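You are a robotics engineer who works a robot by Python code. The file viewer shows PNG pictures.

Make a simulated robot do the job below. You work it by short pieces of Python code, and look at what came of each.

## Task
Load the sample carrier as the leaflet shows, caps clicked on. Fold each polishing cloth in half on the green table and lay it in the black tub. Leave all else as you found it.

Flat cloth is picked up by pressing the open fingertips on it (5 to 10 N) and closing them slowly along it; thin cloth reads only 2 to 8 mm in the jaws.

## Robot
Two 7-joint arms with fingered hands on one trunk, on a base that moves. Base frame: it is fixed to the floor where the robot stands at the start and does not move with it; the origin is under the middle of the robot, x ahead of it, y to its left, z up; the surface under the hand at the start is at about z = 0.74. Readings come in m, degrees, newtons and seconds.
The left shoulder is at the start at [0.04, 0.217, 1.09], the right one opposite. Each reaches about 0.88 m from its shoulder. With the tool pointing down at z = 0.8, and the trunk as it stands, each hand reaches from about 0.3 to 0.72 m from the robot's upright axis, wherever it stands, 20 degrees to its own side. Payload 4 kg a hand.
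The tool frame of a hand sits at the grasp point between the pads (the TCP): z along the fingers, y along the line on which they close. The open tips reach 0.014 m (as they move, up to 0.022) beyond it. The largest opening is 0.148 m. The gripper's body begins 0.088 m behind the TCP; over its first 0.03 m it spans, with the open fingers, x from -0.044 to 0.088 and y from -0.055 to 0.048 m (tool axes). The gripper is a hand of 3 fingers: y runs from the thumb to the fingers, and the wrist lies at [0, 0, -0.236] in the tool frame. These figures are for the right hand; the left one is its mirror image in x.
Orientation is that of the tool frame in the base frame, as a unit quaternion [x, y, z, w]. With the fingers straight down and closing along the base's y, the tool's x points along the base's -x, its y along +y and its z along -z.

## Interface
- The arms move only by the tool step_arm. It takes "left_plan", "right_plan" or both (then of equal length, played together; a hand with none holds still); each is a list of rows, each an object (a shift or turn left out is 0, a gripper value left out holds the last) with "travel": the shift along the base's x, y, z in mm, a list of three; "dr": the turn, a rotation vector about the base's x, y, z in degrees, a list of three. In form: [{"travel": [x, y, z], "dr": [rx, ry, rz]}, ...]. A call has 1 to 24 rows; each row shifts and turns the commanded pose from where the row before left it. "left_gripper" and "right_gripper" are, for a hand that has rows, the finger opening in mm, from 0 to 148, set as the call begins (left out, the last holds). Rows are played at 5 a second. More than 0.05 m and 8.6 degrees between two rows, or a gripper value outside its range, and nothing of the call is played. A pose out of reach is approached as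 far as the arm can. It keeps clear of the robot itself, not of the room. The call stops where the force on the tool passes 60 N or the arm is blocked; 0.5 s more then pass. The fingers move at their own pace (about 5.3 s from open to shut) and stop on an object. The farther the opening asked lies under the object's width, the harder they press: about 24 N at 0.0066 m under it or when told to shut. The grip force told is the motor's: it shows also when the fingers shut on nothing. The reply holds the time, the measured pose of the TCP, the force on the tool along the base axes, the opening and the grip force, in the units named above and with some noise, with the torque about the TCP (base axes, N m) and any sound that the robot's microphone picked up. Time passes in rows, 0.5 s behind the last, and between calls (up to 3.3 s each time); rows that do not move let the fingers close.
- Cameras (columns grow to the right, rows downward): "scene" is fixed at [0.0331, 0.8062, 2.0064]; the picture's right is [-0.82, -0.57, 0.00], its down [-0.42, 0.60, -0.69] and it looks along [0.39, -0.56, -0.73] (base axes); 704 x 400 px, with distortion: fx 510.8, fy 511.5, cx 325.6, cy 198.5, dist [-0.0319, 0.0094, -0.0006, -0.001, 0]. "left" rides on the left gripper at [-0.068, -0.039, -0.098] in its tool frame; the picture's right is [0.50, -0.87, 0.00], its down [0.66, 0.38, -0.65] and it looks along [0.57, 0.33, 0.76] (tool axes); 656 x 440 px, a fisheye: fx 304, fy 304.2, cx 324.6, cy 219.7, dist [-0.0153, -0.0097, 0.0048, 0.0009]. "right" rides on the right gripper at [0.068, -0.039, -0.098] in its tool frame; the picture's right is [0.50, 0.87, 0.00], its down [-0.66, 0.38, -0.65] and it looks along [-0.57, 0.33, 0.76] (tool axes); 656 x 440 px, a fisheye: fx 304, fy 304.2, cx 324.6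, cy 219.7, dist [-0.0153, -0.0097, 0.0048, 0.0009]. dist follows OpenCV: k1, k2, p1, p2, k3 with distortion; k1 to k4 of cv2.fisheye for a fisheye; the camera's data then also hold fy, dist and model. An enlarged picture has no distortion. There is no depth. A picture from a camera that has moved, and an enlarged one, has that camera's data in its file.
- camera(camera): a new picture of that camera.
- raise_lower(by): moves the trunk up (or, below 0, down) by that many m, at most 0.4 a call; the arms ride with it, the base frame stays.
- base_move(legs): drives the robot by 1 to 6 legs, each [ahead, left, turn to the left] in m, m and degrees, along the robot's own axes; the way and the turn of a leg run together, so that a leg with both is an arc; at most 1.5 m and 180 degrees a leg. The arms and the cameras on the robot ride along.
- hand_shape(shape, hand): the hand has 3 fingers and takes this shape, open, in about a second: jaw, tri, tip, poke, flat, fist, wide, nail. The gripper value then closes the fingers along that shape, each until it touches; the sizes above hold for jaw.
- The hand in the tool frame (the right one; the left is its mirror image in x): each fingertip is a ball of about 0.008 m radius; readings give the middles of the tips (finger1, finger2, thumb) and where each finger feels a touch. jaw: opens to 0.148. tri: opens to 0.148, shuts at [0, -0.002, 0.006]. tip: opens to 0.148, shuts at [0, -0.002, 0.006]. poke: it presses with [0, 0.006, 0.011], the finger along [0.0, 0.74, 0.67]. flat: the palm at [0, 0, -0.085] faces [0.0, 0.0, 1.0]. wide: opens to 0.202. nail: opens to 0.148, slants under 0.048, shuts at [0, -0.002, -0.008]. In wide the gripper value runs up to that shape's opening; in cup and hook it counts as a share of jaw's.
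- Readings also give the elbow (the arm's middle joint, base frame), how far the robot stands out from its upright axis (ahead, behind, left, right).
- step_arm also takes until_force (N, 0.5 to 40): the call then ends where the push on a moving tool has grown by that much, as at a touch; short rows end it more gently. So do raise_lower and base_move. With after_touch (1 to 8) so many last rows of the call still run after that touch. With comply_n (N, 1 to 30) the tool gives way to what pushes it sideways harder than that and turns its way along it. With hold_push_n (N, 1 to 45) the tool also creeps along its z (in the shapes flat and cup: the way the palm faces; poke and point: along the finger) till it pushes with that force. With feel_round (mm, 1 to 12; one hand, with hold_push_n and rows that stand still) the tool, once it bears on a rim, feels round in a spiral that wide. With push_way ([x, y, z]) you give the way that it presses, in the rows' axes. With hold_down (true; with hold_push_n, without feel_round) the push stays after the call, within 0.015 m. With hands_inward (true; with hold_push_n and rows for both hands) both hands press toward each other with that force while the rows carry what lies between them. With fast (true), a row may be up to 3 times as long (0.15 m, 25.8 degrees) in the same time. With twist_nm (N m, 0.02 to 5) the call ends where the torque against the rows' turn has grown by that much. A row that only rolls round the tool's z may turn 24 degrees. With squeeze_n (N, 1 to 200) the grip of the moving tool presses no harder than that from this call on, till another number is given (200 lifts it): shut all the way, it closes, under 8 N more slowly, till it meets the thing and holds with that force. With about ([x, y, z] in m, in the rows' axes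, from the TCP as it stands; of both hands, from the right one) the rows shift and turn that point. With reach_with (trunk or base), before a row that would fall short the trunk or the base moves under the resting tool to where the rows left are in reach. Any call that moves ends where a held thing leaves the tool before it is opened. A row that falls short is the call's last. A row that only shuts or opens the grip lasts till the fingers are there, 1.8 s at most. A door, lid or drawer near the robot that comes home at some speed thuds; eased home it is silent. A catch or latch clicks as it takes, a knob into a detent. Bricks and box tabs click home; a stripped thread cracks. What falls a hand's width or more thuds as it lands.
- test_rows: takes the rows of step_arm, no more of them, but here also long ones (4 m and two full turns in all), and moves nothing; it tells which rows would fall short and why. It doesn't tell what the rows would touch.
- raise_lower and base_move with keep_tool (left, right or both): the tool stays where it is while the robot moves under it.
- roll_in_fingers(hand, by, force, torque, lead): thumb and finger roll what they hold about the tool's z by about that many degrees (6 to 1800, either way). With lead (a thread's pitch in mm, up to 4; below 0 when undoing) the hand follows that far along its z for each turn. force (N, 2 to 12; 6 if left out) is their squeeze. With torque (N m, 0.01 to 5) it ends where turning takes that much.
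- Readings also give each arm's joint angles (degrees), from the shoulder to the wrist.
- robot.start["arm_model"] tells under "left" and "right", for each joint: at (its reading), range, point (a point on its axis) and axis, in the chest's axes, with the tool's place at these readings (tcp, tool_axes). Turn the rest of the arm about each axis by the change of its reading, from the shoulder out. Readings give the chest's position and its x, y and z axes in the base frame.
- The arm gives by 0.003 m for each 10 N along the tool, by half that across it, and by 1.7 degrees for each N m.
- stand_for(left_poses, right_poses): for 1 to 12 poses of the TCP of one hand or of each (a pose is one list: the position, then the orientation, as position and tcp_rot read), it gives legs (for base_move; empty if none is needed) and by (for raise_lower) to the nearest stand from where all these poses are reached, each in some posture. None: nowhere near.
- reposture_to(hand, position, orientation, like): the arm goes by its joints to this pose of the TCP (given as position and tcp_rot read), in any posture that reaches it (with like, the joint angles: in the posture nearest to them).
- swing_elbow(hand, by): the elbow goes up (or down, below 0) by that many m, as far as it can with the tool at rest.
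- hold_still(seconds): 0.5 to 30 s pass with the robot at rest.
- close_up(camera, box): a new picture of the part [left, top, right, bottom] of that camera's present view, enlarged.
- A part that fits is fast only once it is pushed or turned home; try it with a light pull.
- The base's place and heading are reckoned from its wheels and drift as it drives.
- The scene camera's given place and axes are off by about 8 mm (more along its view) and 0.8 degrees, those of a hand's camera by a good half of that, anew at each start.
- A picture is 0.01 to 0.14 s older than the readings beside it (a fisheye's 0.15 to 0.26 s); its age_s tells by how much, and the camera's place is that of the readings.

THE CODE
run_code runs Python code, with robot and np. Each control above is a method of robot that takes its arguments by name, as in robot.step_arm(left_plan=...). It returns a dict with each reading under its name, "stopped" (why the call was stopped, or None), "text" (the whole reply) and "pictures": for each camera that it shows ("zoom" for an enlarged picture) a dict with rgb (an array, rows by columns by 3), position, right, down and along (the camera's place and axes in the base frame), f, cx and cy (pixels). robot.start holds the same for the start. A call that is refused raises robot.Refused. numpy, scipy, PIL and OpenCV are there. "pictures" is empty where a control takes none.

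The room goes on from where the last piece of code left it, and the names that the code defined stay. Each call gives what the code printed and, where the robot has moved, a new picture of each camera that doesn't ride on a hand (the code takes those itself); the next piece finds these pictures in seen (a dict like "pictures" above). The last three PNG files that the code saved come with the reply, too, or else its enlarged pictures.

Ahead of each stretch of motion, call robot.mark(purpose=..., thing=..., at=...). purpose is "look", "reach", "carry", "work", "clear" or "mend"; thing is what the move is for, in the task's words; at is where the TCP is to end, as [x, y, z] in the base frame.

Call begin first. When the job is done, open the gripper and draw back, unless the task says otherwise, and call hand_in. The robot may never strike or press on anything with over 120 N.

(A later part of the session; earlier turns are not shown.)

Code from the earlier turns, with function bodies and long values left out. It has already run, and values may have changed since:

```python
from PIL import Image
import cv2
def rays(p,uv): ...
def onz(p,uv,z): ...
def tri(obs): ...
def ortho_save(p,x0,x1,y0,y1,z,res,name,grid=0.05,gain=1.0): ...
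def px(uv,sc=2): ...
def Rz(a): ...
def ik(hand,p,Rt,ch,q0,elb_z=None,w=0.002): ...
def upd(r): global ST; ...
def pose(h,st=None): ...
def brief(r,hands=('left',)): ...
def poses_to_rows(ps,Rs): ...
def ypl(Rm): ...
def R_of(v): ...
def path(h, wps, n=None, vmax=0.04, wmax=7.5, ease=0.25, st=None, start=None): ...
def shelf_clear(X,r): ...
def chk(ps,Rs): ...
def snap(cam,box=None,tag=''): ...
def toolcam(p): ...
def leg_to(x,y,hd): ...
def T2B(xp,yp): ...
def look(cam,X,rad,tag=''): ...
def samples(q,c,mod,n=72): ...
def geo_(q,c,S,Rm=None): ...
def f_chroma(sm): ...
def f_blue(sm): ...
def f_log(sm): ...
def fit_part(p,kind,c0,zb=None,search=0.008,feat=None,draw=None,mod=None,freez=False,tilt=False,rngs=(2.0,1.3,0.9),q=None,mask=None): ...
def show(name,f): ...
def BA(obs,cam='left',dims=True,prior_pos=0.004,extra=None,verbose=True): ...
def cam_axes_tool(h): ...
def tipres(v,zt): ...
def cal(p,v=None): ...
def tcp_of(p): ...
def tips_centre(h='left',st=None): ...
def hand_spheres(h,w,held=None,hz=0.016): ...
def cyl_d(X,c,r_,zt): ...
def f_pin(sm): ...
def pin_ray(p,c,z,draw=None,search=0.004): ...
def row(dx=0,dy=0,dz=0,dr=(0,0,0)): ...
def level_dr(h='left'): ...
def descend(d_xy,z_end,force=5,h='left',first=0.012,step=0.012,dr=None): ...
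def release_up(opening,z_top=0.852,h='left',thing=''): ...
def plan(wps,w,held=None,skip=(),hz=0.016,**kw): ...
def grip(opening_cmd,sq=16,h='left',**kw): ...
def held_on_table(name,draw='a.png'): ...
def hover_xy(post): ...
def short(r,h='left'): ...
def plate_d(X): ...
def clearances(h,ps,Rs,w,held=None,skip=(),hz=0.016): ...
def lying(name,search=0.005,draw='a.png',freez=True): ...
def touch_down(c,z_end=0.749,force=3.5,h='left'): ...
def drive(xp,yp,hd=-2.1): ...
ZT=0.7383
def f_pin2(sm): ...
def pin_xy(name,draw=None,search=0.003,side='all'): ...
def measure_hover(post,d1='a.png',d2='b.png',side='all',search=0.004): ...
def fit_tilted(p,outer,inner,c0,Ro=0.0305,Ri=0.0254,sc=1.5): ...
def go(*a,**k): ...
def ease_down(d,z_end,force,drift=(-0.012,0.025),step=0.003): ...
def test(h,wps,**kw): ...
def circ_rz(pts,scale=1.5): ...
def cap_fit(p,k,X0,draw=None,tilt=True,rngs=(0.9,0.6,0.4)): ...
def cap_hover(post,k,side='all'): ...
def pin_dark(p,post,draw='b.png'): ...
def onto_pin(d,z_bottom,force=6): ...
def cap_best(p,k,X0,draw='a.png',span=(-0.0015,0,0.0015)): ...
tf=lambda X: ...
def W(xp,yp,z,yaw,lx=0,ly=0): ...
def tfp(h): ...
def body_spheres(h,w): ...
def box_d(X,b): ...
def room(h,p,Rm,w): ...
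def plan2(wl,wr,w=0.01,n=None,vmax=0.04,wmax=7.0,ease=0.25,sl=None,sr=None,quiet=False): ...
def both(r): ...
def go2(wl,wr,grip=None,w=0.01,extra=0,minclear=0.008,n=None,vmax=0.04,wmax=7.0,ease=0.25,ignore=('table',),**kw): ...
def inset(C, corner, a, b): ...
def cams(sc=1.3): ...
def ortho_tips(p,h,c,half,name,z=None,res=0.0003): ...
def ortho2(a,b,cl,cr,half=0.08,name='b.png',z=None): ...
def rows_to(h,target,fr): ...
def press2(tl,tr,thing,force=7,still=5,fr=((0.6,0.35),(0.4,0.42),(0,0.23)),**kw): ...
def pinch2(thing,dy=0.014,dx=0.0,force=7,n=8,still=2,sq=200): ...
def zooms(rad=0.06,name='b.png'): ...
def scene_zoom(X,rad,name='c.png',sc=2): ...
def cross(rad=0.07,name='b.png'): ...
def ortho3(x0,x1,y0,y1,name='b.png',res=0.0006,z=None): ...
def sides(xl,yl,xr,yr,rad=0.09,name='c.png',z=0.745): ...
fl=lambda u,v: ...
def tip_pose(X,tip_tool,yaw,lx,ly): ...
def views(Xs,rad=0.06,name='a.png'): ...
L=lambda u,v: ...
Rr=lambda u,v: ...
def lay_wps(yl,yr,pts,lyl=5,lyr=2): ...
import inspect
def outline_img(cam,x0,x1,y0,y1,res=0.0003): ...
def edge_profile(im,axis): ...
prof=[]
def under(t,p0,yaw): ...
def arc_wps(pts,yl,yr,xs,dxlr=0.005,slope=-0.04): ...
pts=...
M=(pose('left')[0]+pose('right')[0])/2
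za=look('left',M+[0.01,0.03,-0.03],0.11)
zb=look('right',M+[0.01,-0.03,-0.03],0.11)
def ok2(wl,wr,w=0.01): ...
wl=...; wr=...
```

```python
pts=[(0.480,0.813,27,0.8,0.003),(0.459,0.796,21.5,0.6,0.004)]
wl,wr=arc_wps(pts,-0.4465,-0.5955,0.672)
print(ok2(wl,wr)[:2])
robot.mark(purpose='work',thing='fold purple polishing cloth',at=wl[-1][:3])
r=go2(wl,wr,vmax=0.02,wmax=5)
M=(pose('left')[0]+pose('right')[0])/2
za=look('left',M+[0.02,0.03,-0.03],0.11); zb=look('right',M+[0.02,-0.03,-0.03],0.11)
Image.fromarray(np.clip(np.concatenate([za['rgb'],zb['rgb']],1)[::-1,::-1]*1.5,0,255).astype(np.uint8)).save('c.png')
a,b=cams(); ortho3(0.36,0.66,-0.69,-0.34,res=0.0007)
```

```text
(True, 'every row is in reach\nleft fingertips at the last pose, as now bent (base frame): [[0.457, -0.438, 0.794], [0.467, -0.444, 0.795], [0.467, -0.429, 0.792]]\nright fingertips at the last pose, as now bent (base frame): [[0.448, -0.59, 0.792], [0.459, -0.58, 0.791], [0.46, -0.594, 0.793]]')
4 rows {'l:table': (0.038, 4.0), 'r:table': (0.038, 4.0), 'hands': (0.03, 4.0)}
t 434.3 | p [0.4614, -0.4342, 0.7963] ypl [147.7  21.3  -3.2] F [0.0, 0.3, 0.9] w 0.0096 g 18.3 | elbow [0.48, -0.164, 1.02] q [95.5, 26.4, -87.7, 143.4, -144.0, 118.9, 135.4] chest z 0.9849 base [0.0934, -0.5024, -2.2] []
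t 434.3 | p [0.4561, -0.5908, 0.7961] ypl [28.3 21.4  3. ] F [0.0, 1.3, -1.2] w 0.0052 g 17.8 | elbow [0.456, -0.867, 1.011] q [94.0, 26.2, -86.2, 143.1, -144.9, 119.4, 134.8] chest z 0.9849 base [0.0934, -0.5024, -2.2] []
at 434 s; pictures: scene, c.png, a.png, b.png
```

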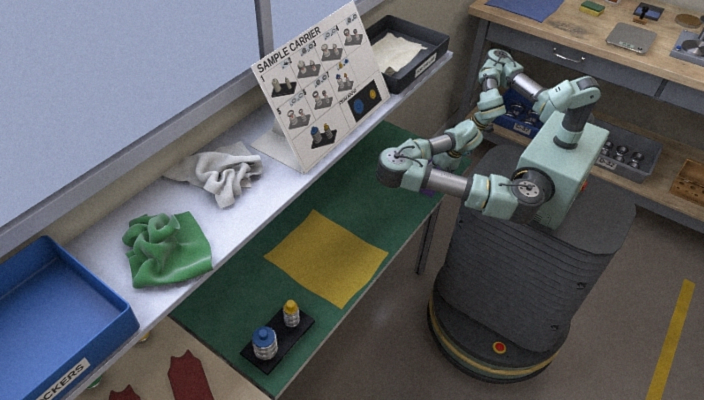

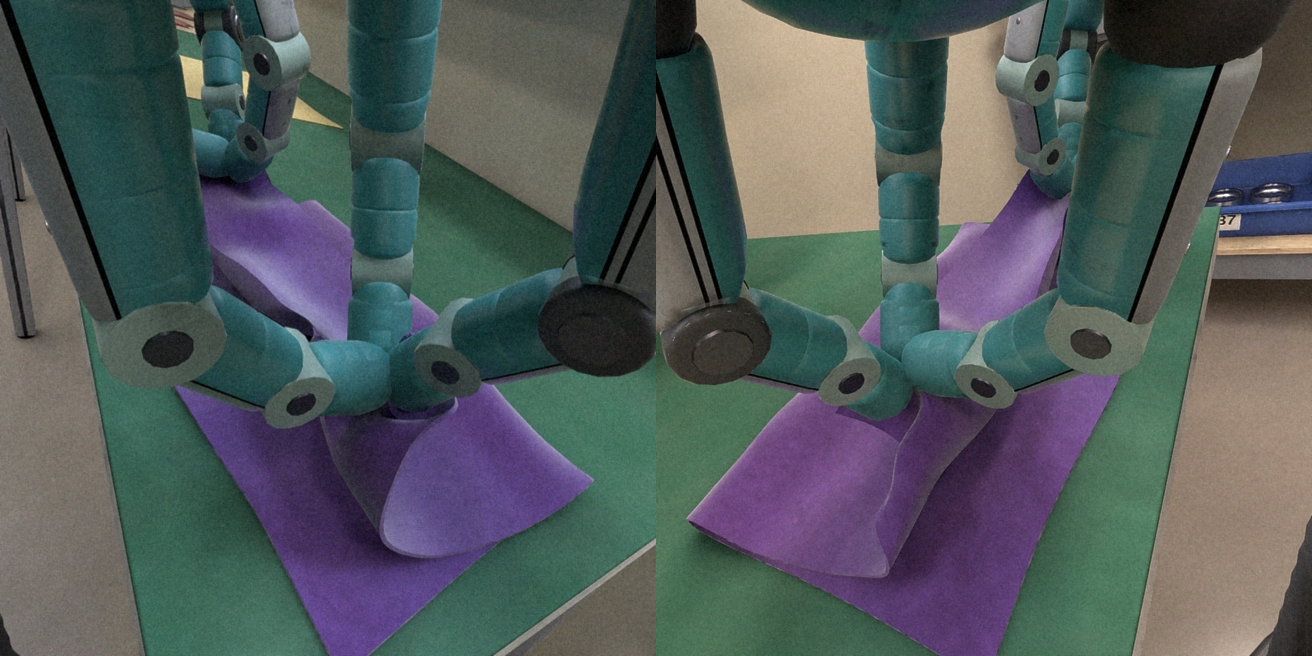

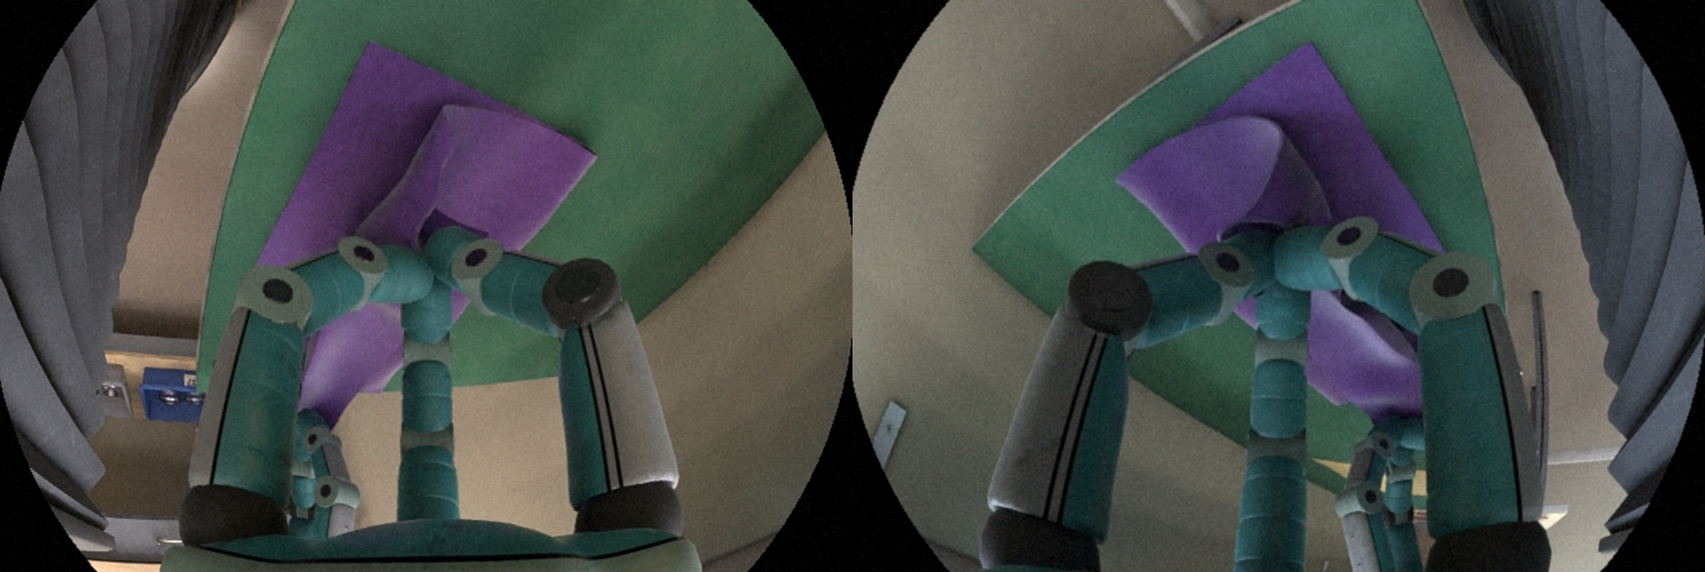

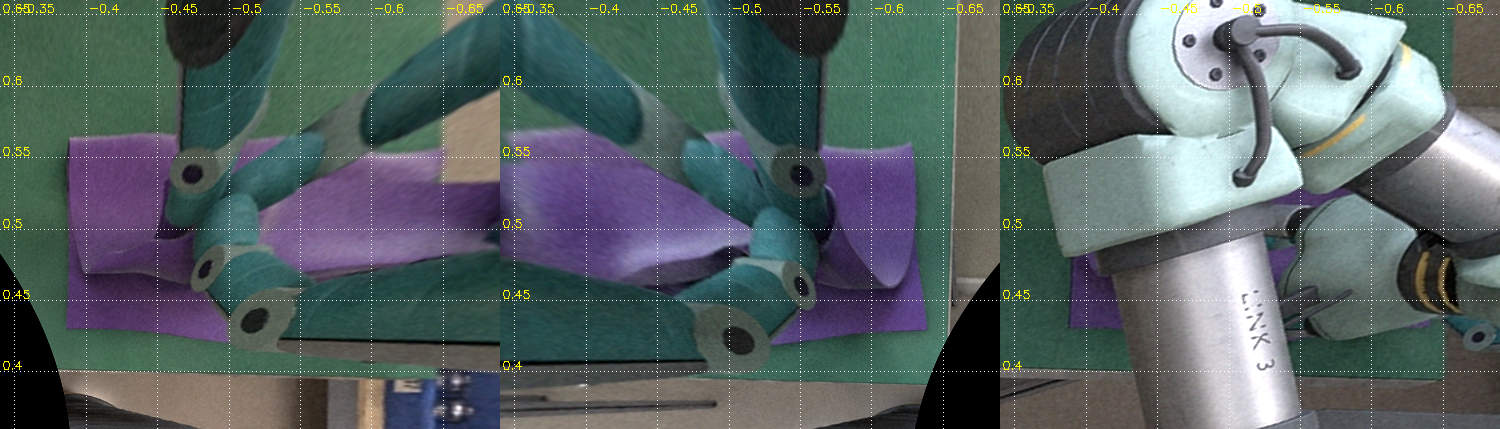

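```python
pz=look('scene',[0.73,-0.54,1.112],0.17); ortho_save(cal(pz),0.58,0.87,-0.72,-0.36,1.112,0.0004,'a.png',grid=0.05,gain=0.9)
z1=look('left',[0.51,-0.39,0.75],0.075); z2=look('right',[0.505,-0.625,0.75],0.075)
Image.fromarray(np.clip(np.concatenate([z2['rgb'],z1['rgb']],1)[::-1,::-1]*1.7,0,255).astype(np.uint8)).save('b.png')
z3=look('left',[0.555,-0.39,0.745],0.03); z4=look('right',[0.55,-0.625,0.745],0.03)
Image.fromarray(np.clip(np.concatenate([z4['rgb'],z3['rgb']],1)[::-1,::-1]*1.7,0,255).astype(np.uint8)).save('c.png')
print(z1['position'],z2['position'],z1['rgb'].shape)
```

```text
[ 0.3913 -0.3598  0.8694] [ 0.3829 -0.6622  0.8681] (656, 656, 3)
at 434 s; pictures: a.png, b.png, c.png
```

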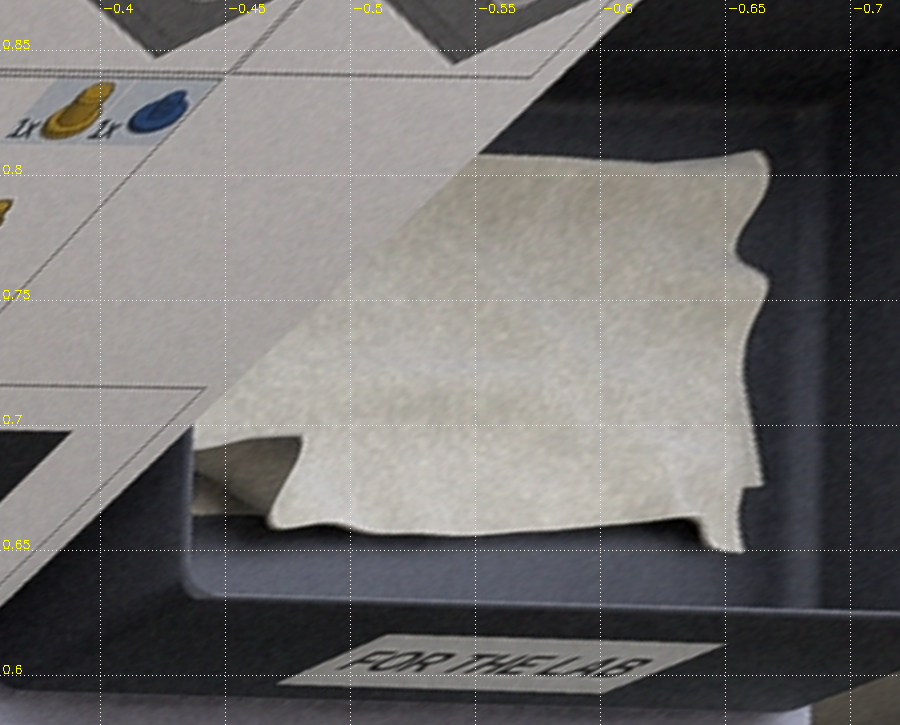

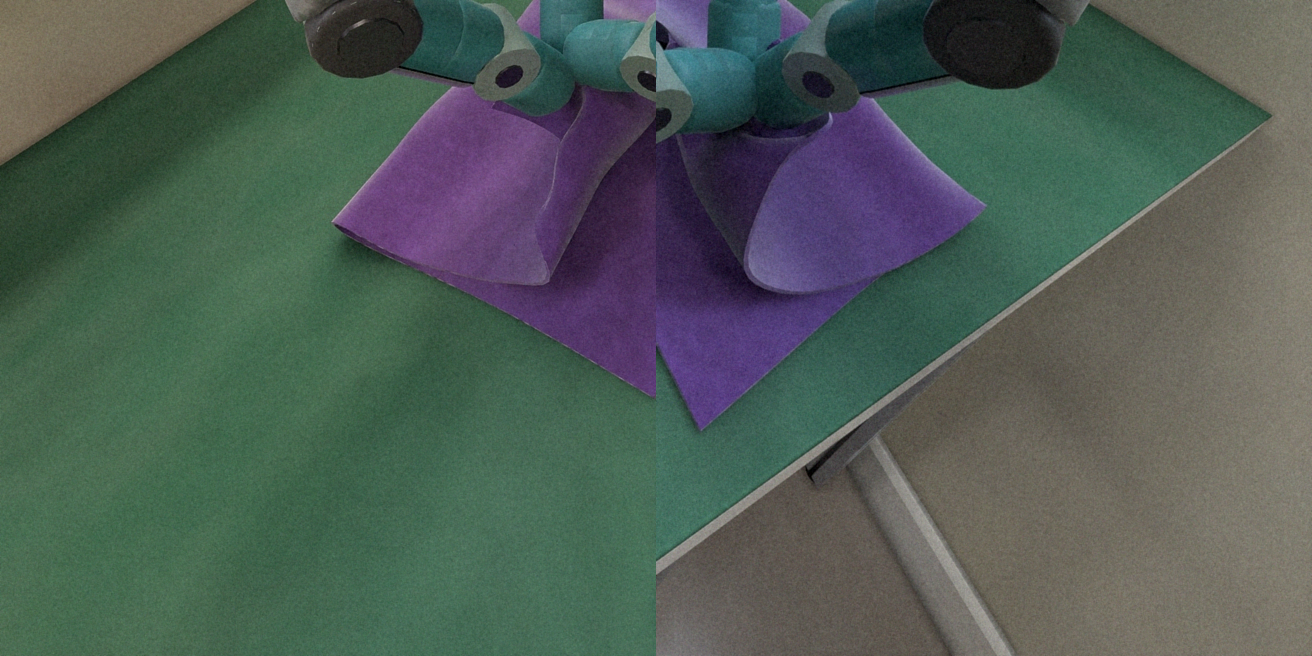

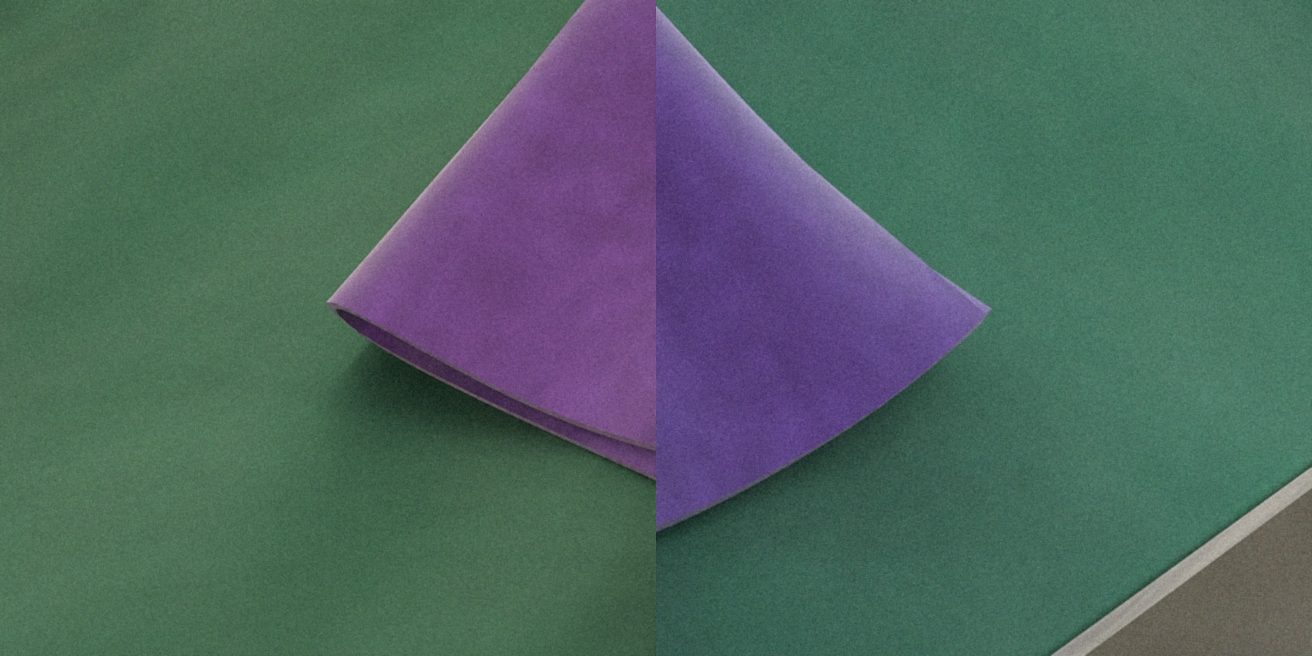

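```python
zl_far=look('left',[0.555,-0.625,0.745],0.04); zr_far=look('right',[0.558,-0.39,0.745],0.04)
Image.fromarray(np.clip(np.concatenate([zr_far['rgb'],zl_far['rgb']],1)[::-1,::-1]*1.5,0,255).astype(np.uint8)).save('a.png')
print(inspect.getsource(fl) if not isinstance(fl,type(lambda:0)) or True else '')
```

```text
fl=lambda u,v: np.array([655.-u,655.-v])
at 434 s; pictures: a.png
```

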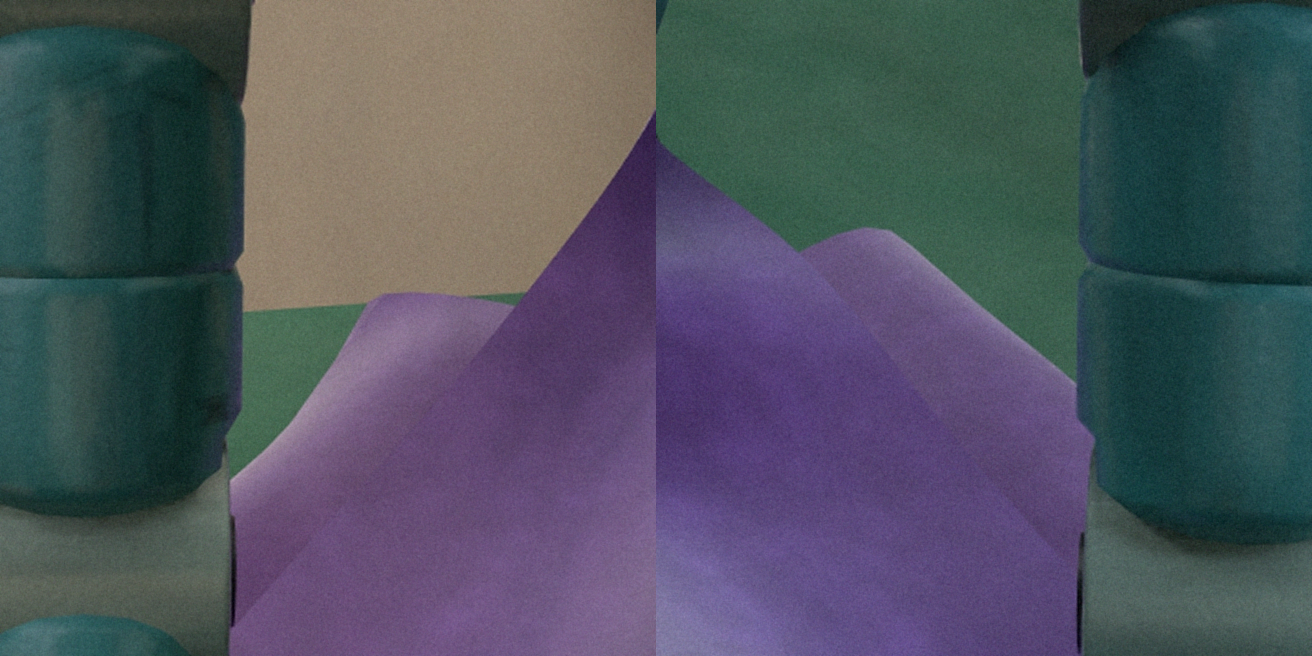

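```python
print(tri([(cal(z3),fl(328,301)),(cal(zr_far),fl(235,231))]))
print(tri([(cal(z4),fl(334,309)),(cal(zl_far),fl(372,297))]))
print('NR',onz(cal(z2),fl(701-656,429),ZT+0.002))
# side edge of the upper layer, on the plane y = const
def ony(p,uv,y):
    d=rays(p,uv)[0]; o=np.array(p['position']); return o+d*(y-o[1])/d[1]
for uv in [(333,222),(400,252),(470,275),(545,285),(537,240),(552,190),(565,135),(582,100)]:
    print(uv,[ony(cal(z1),fl(*uv),y).round(3) for y in (-0.386,-0.392,-0.40,-0.42)])
```

```text
(array([ 0.543 , -0.3849,  0.7566]), [np.float64(0.00025030882115819876), np.float64(0.0002503088211581685)])
(array([ 0.5457, -0.6299,  0.7505]), [np.float64(0.00026928646037336355), np.float64(0.000269286460373362)])
NR [[ 0.4296 -0.6385  0.7403]]
(333, 222) [array([ 0.549, -0.386,  0.751]), array([ 0.584, -0.392,  0.725]), array([ 0.632, -0.4  ,  0.689]), array([ 0.751, -0.42 ,  0.6  ])]
(400, 252) [array([ 0.509, -0.386,  0.755]), array([ 0.536, -0.392,  0.73 ]), array([ 0.571, -0.4  ,  0.695]), array([ 0.661, -0.42 ,  0.609])]
(470, 275) [array([ 0.474, -0.386,  0.766]), array([ 0.493, -0.392,  0.742]), array([ 0.518, -0.4  ,  0.711]), array([ 0.581, -0.42 ,  0.632])]
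(545, 285) [array([ 0.444, -0.386,  0.782]), array([ 0.456, -0.392,  0.762]), array([ 0.472, -0.4  ,  0.736]), array([ 0.513, -0.42 ,  0.669])]
(537, 240) [array([ 0.438, -0.386,  0.801]), array([ 0.448, -0.392,  0.786]), array([ 0.462, -0.4  ,  0.765]), array([ 0.498, -0.42 ,  0.714])]
(552, 190) [array([ 0.427, -0.386,  0.819]), array([ 0.436, -0.392,  0.807]), array([ 0.447, -0.4  ,  0.792]), array([ 0.475, -0.42 ,  0.754])]
(565, 135) [array([ 0.42 , -0.386,  0.832]), array([ 0.427, -0.392,  0.823]), array([ 0.436, -0.4  ,  0.812]), array([ 0.459, -0.42 ,  0.783])]
(582, 100) [array([ 0.416, -0.386,  0.838]), array([ 0.422, -0.392,  0.831]), array([ 0.43 , -0.4  ,  0.821]), array([ 0.449, -0.42 ,  0.798])]
at 434 s; pictures: none, as the robot has not moved
```

```python
from scipy.interpolate import LSQUnivariateSpline
from scipy.signal import lombscargle
img=np.full((900,1400,3),255,np.uint8)
for k,(acc,(xa,xb)) in enumerate(zip(prof,((0.418,0.7185),(0.408,0.7165)))):
    X=np.concatenate([acc[0][0][acc[0][0]<0.57],acc[1][0][acc[1][0]>=0.57]]); Y=np.concatenate([acc[0][1][acc[0][0]<0.57],acc[1][1][acc[1][0]>=0.57]])
    o=np.argsort(X); X=X[o]; Y=Y[o]; m=(X>xa+0.004)&(X<xb-0.004); X=X[m]; Y=Y[m]
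    out=[]
    for N in range(5,17):
        s=LSQUnivariateSpline(X,Y,xa+(xb-xa)*np.arange(1,N)/N,k=3); out.append((N,round(1e3*np.std(s(X)-Y),4)))
    print(out)
    s=LSQUnivariateSpline(X,Y,xa+(xb-xa)*np.arange(1,9)/9,k=4); e=Y-s(X)
    for x,y in zip(X,e): cv2.circle(img,(int((x-0.40)*4000),int(110+220*k-y*7e5)),1,(200,0,0),-1)
    f=np.linspace(8,90,400); P=lombscargle((X-xa)/(xb-xa),e-e.mean(),2*np.pi*f)
    for ff,pp in zip(f,P/P.max()): cv2.circle(img,(int(ff*15),int(650+230*k-200*pp)),2,(0,0,200),-1)
for ff in range(10,91,5): cv2.putText(img,str(ff),(ff*15,670),0,0.4,(0,0,0),1)
Image.fromarray(img).save('a.png')
```

```text
[(5, np.float64(0.1016)), (6, np.float64(0.0455)), (7, np.float64(0.0296)), (8, np.float64(0.0244)), (9, np.float64(0.0217)), (10, np.float64(0.0214)), (11, np.float64(0.0206)), (12, np.float64(0.0204)), (13, np.float64(0.0195)), (14, np.float64(0.0202)), (15, np.float64(0.0187)), (16, np.float64(0.02))]
[(5, np.float64(0.0974)), (6, np.float64(0.0584)), (7, np.float64(0.0378)), (8, np.float64(0.0302)), (9, np.float64(0.0289)), (10, np.float64(0.0285)), (11, np.float64(0.0243)), (12, np.float64(0.0266)), (13, np.float64(0.0202)), (14, np.float64(0.0226)), (15, np.float64(0.0196)), (16, np.float64(0.02))]
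at 434 s; pictures: a.png
```

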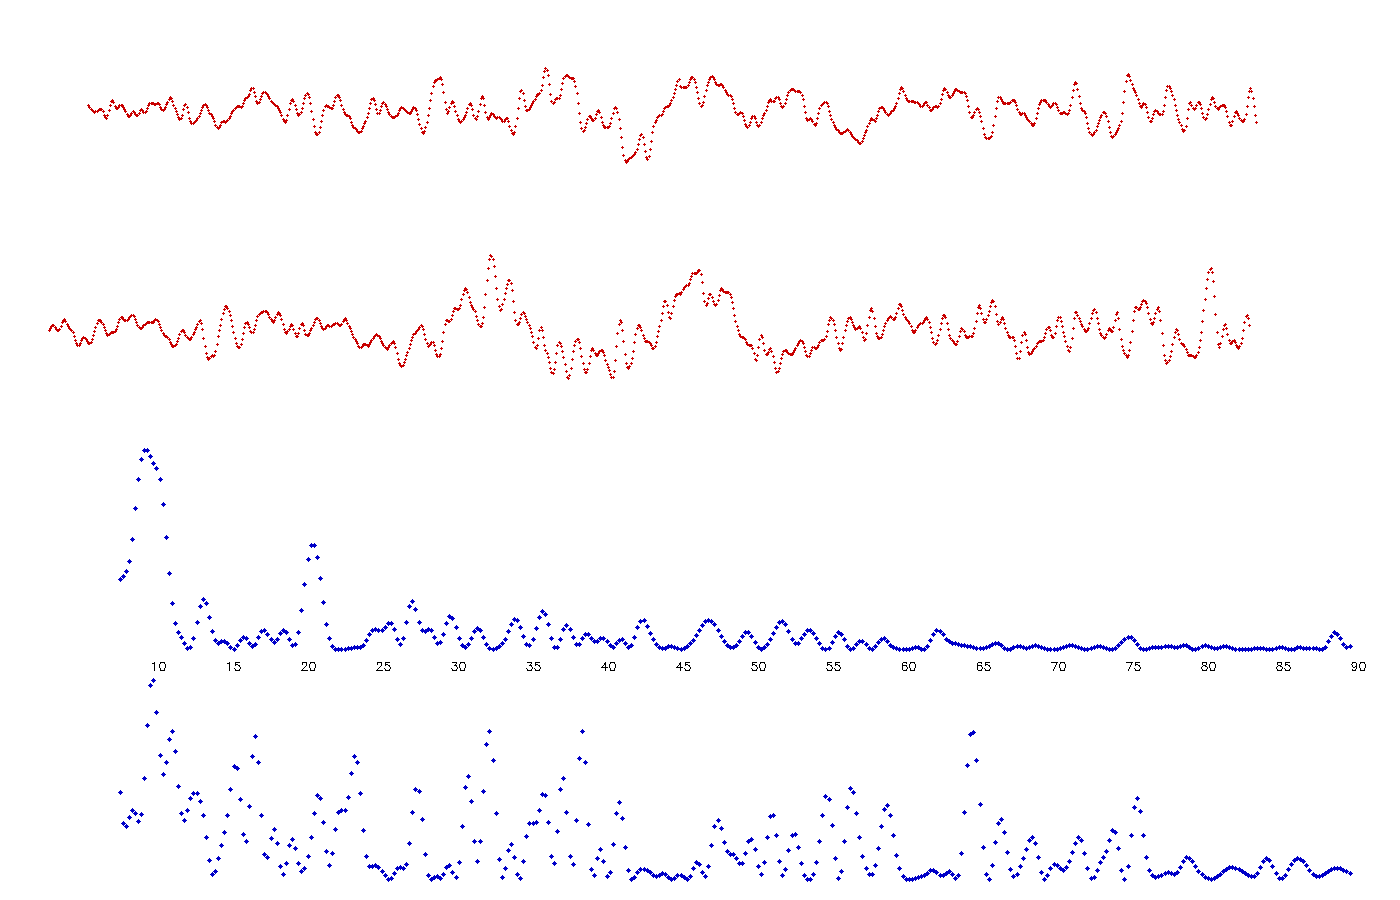

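```python
for uv in [(372,297),(390,293),(420,292),(460,296),(515,305)]: print('right end',ony(cal(zl_far),fl(*uv),-0.630).round(4))
for uv in [(235,231),(215,228),(190,233),(165,243),(148,251)]: print('left end',ony(cal(zr_far),fl(*uv),-0.385).round(4))
# left side edge seen by the near camera: upper and lower branch, on y=-0.385
for uv in [(328,301),(345,310),(400,337),(500,385),(655,442),(340,317),(380,347),(450,385),(550,432),(655,480)]:
    print(uv,[ony(cal(z3),fl(*uv),y).round(4) for y in (-0.3845,-0.3855)],onz(cal(z3),fl(*uv),ZT+0.002).round(4))
ps=look('scene',[0.52,-0.39,0.75],0.07); Image.fromarray(np.clip(ps['rgb']*1.4,0,255).astype(np.uint8)).save('a.png')
```

```text
right end [ 0.5456 -0.63    0.7502]
right end [ 0.5429 -0.63    0.7506]
right end [ 0.5386 -0.63    0.7504]
right end [ 0.5331 -0.63    0.7494]
right end [ 0.5259 -0.63    0.7476]
left end [ 0.5431 -0.385   0.7568]
left end [ 0.5401 -0.385   0.7571]
left end [ 0.5367 -0.385   0.7562]
left end [ 0.5335 -0.385   0.7546]
left end [ 0.5313 -0.385   0.7534]
(328, 301) [array([ 0.5407, -0.3845,  0.758 ]), array([ 0.5467, -0.3855,  0.7535])] [[ 0.5645 -0.3885  0.7403]]
(345, 310) [array([ 0.5378, -0.3845,  0.7579]), array([ 0.5437, -0.3855,  0.7534])] [[ 0.5609 -0.3884  0.7403]]
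(400, 337) [array([ 0.528 , -0.3845,  0.7581]), array([ 0.5335, -0.3855,  0.7537])] [[ 0.55   -0.3885  0.7403]]
(500, 385) [array([ 0.5115, -0.3845,  0.759 ]), array([ 0.5163, -0.3855,  0.7546])] [[ 0.5319 -0.3887  0.7403]]
(655, 442) [array([ 0.4863, -0.3845,  0.765 ]), array([ 0.4901, -0.3855,  0.7608])] [[ 0.5089 -0.3904  0.7403]]
(340, 317) [array([ 0.5423, -0.3845,  0.7543]), array([ 0.5483, -0.3855,  0.7497])] [[ 0.5607 -0.3875  0.7403]]
(380, 347) [array([ 0.5385, -0.3845,  0.7507]), array([ 0.5445, -0.3855,  0.746 ])] [[ 0.5515 -0.3867  0.7403]]
(450, 385) [array([ 0.527 , -0.3845,  0.75  ]), array([ 0.5325, -0.3855,  0.7453])] [[ 0.5382 -0.3865  0.7403]]
(550, 432) [array([ 0.5099, -0.3845,  0.7518]), array([ 0.5147, -0.3855,  0.7471])] [[ 0.5215 -0.3869  0.7403]]
(655, 480) [array([ 0.4939, -0.3845,  0.7538]), array([ 0.4981, -0.3855,  0.7491])] [[ 0.506  -0.3874  0.7403]]
at 434 s; pictures: a.png
```

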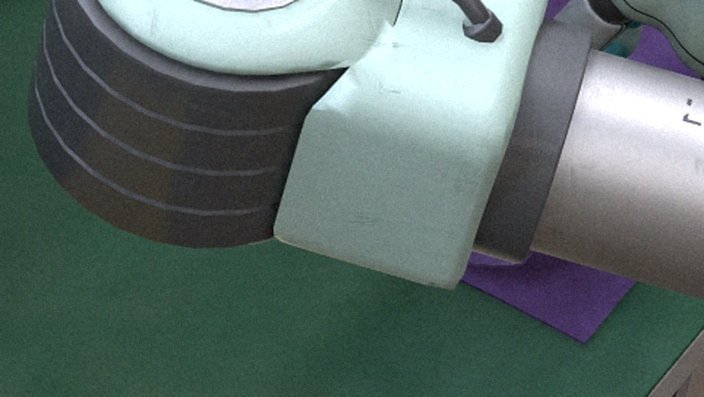

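```python
pts=[(0.490,0.822,28,1,0.003),(0.535,0.848,35,1,0.002),(0.579,0.855,38,1,0.001),(0.617,0.838,38,1,0.001),(0.648,0.808,36,1,0.0),(0.664,0.782,33,1,0.0)]
wl,wr=arc_wps(pts,-0.4465,-0.5955,0.672)
print(ok2(wl,wr))
robot.mark(purpose='mend',thing='uneven fold of purple polishing cloth',at=wl[-1][:3])
r=go2(wl,wr,vmax=0.028,wmax=6)
M=(pose('left')[0]+pose('right')[0])/2
za=look('left',[0.58,-0.47,0.75],0.13); zb=look('right',[0.575,-0.56,0.75],0.13)
Image.fromarray(np.clip(np.concatenate([za['rgb'],zb['rgb']],1)[::-1,::-1]*1.5,0,255).astype(np.uint8)).save('c.png')
a,b=cams(); ortho3(0.38,0.74,-0.69,-0.34,res=0.0007)
```

```text
(True, 'every row is in reach\nleft fingertips at the last pose, as now bent (base frame): [[0.663, -0.451, 0.779], [0.672, -0.456, 0.782], [0.673, -0.441, 0.779]]\nright fingertips at the last pose, as now bent (base frame): [[0.655, -0.594, 0.776], [0.665, -0.584, 0.778], [0.666, -0.598, 0.779]]', {'l:table': (0.023, 9.0), 'r:table': (0.023, 9.0), 'hands': (0.026, 9.0)})
13 rows {'l:table': (0.023, 13.0), 'r:table': (0.023, 13.0), 'hands': (0.026, 13.0)}
t 437.4 | p [0.6663, -0.4459, 0.7816] ypl [148.1  33.3  -4.8] F [-0.5, 0.6, 1.1] w 0.0096 g 18.0 | elbow [0.478, -0.153, 0.99] q [91.2, 28.2, -92.2, 111.1, -152.6, 97.4, 116.6] chest z 0.9831 base [0.0934, -0.5024, -2.2] []
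t 437.4 | p [0.6616, -0.5951, 0.7813] ypl [27.7 33.1  5.2] F [-0.7, 1.5, -2.2] w 0.0052 g 17.7 | elbow [0.45, -0.883, 0.98] q [89.3, 29.0, -89.7, 110.9, -151.8, 95.6, 116.2] chest z 0.9831 base [0.0934, -0.5024, -2.2] []
at 437 s; pictures: scene, c.png, a.png, b.png
```

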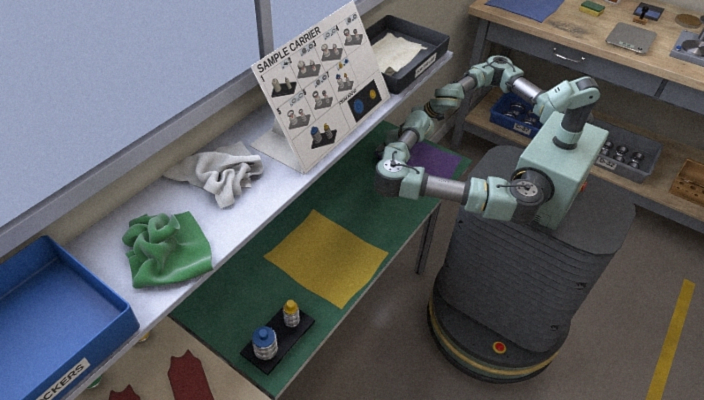

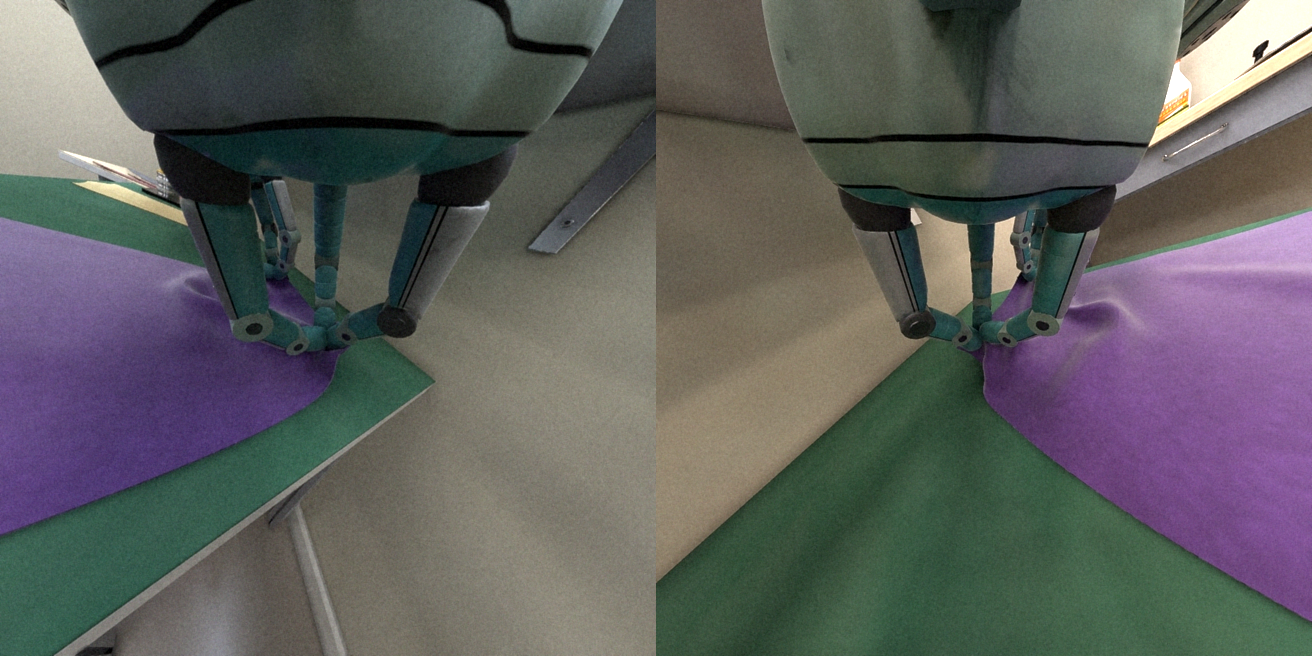

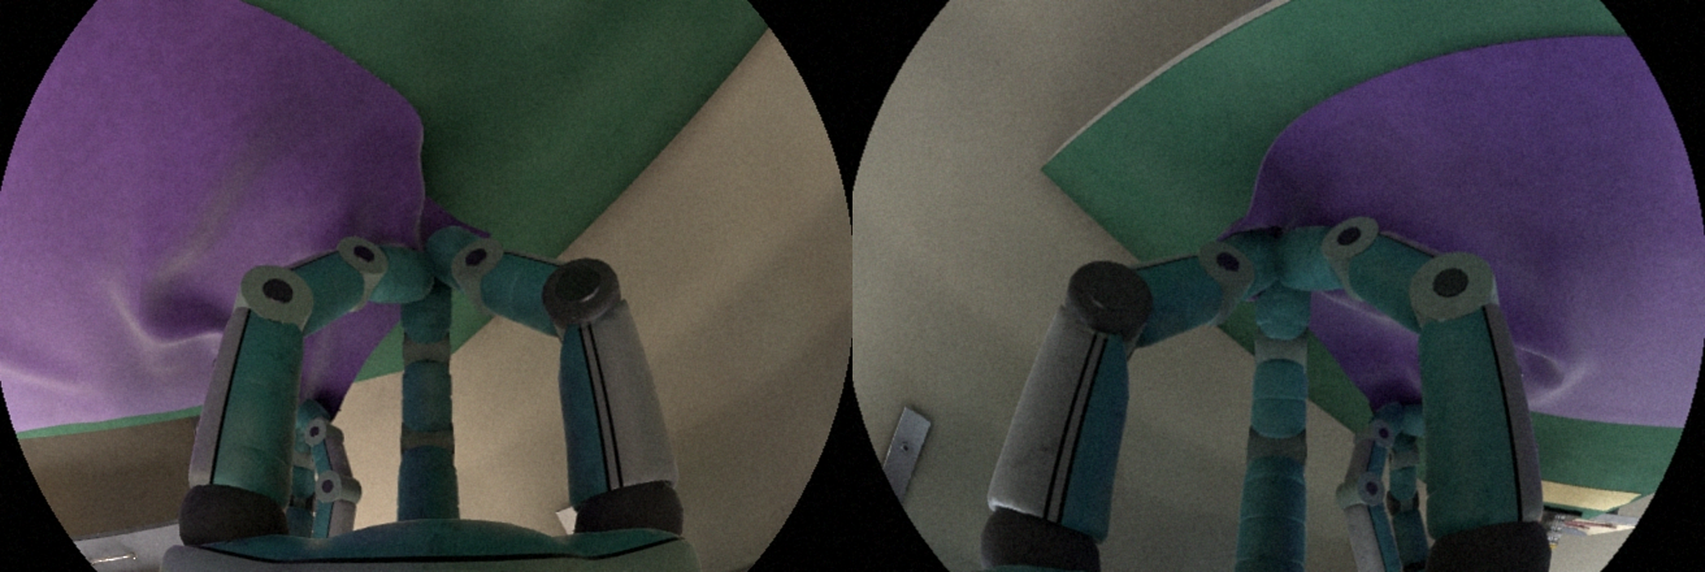

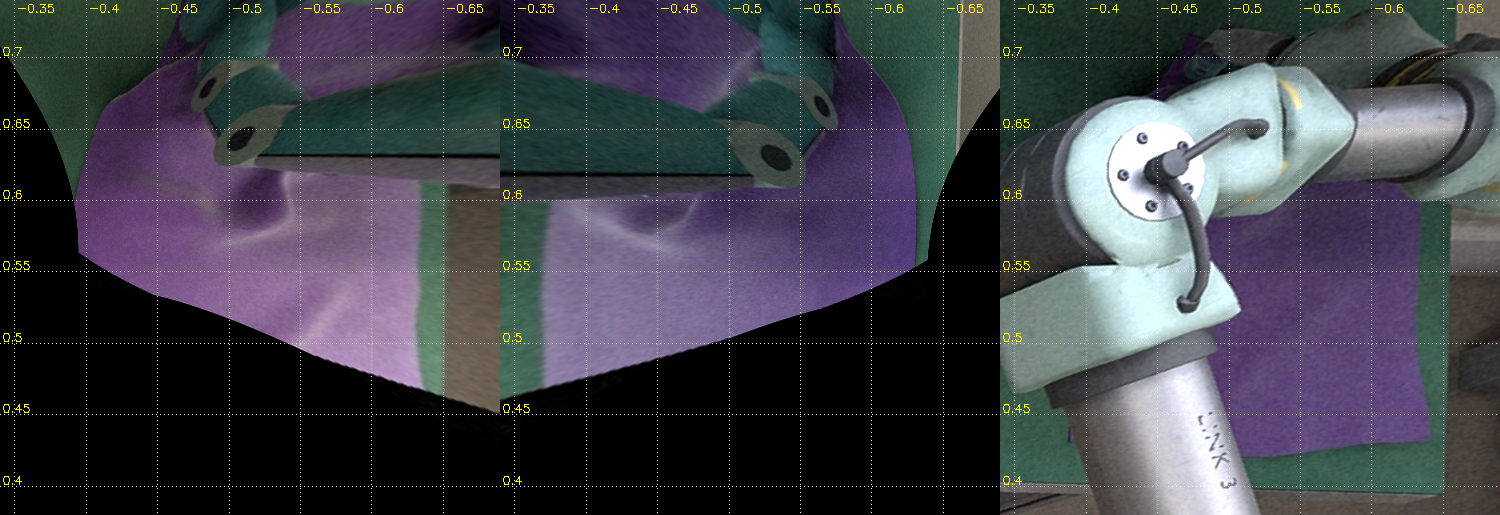

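```python
pts=[(0.648,0.806,38,1,0.001),(0.621,0.827,41,1,0.002),(0.585,0.836,41,1,0.003),(0.550,0.824,38,1,0.004),(0.523,0.803,35,1,0.004)]
wl,wr=arc_wps(pts,-0.4465,-0.5955,0.672)
print(ok2(wl,wr))
robot.mark(purpose='work',thing='fold purple polishing cloth',at=wl[-1][:3])
r=go2(wl,wr,vmax=0.022,wmax=6)
def side_views(X0,rad=0.11,name='c.png'):
    za=look('left',np.array(X0)+[0,0.03,0],rad); zb=look('right',np.array(X0)-[0,0.03,0],rad)
    Image.fromarray(np.clip(np.concatenate([za['rgb'],zb['rgb']],1)[::-1,::-1]*1.5,0,255).astype(np.uint8)).save(name); return za,zb
M=(pose('left')[0]+pose('right')[0])/2
za,zb=side_views(M+[0.02,0,-0.03])
a,b=cams(); ortho3(0.38,0.70,-0.69,-0.34,res=0.0007)
```

```text
(True, 'every row is in reach\nleft fingertips at the last pose, as now bent (base frame): [[0.521, -0.441, 0.801], [0.531, -0.447, 0.804], [0.532, -0.431, 0.801]]\nright fingertips at the last pose, as now bent (base frame): [[0.514, -0.592, 0.797], [0.524, -0.582, 0.799], [0.525, -0.596, 0.801]]', {'l:table': (0.022, 0.0), 'r:table': (0.022, 0.0), 'hands': (0.026, 0.0)})
11 rows {'l:table': (0.022, 0.0), 'r:table': (0.022, 0.0), 'hands': (0.026, 0.0)}
t 440.0 | p [0.5257, -0.4368, 0.8032] ypl [148.1  34.8  -5. ] F [-0.9, 0.6, 1.0] w 0.0096 g 18.0 | elbow [0.475, -0.154, 1.033] q [98.8, 28.0, -96.7, 141.3, -158.4, 114.0, 136.5] chest z 0.9844 base [0.0934, -0.5024, -2.2] []
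t 440.0 | p [0.5199, -0.5934, 0.8034] ypl [28. 35.  5.] F [-0.1, 1.3, -2.3] w 0.0052 g 17.7 | elbow [0.449, -0.883, 1.011] q [94.5, 29.0, -92.0, 141.5, -161.0, 116.3, 132.9] chest z 0.9844 base [0.0934, -0.5024, -2.2] []
at 440 s; pictures: scene, c.png, a.png, b.png
```

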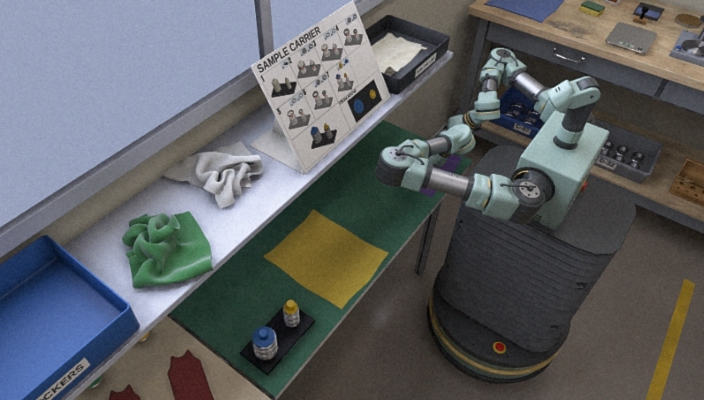

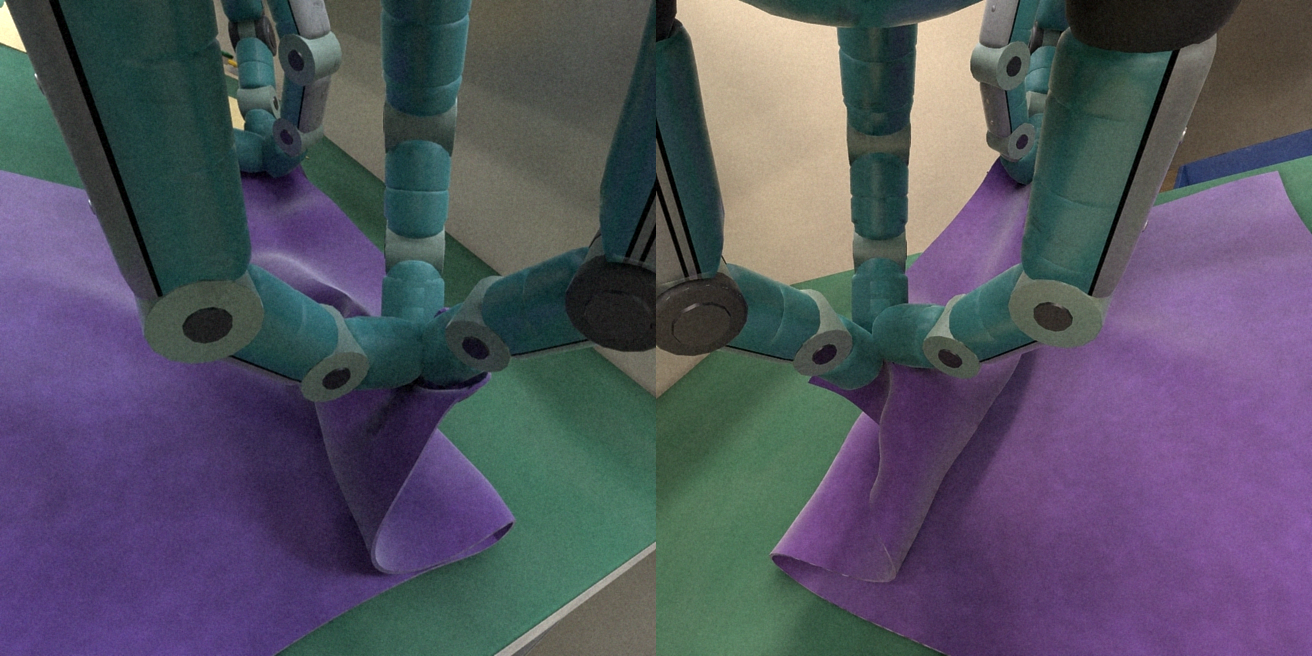

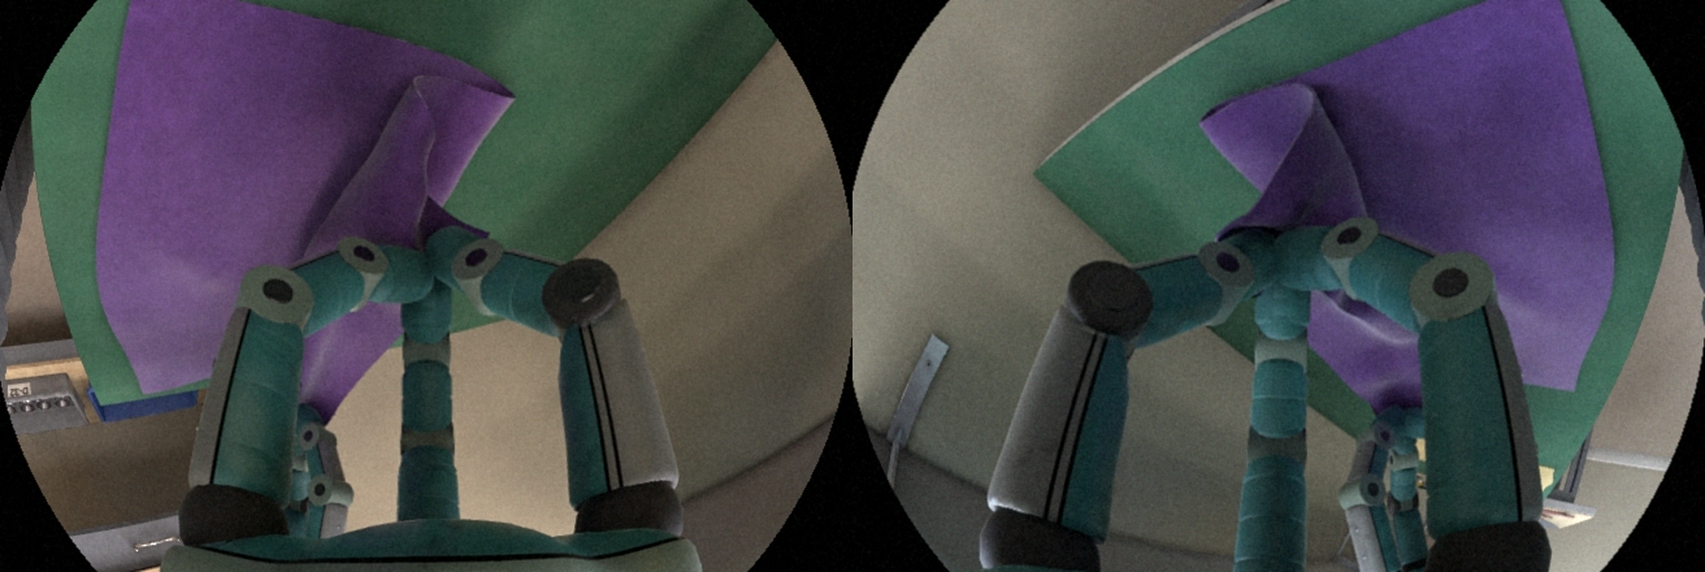

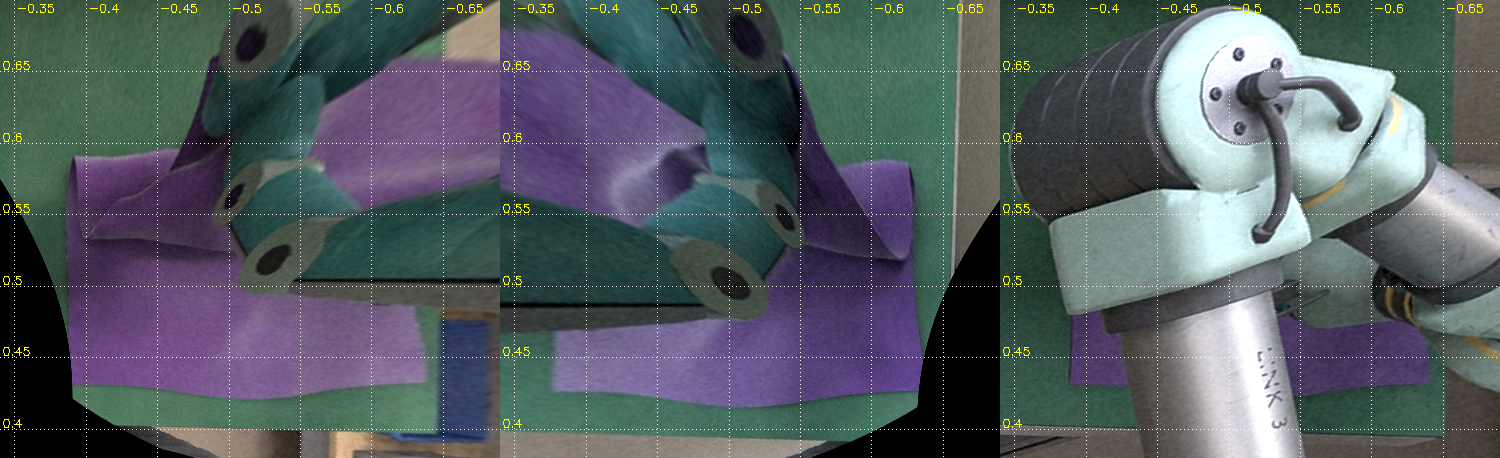

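```python
z3=look('left',[0.56,-0.39,0.748],0.04); z4=look('right',[0.555,-0.625,0.748],0.04)
Image.fromarray(np.clip(np.concatenate([z4['rgb'],z3['rgb']],1)[::-1,::-1]*1.9,0,255).astype(np.uint8)).save('a.png')
print(cal(z3)['position'],z4['position'])
ia=ortho_save(cal(z3),0.49,0.62,-0.43,-0.365,ZT+0.002,0.00017,'b.png',grid=0.01,gain=1.8); ib=ortho_save(cal(z4),0.49,0.62,-0.65,-0.585,ZT+0.002,0.00017,'b.png',grid=0.01,gain=1.8)
Image.fromarray(np.concatenate([ia,ib],1)).save('b.png')
```

```text
[ 0.4395 -0.3602  0.8554] [ 0.4317 -0.6668  0.8534]
at 440 s; pictures: a.png, b.png
```

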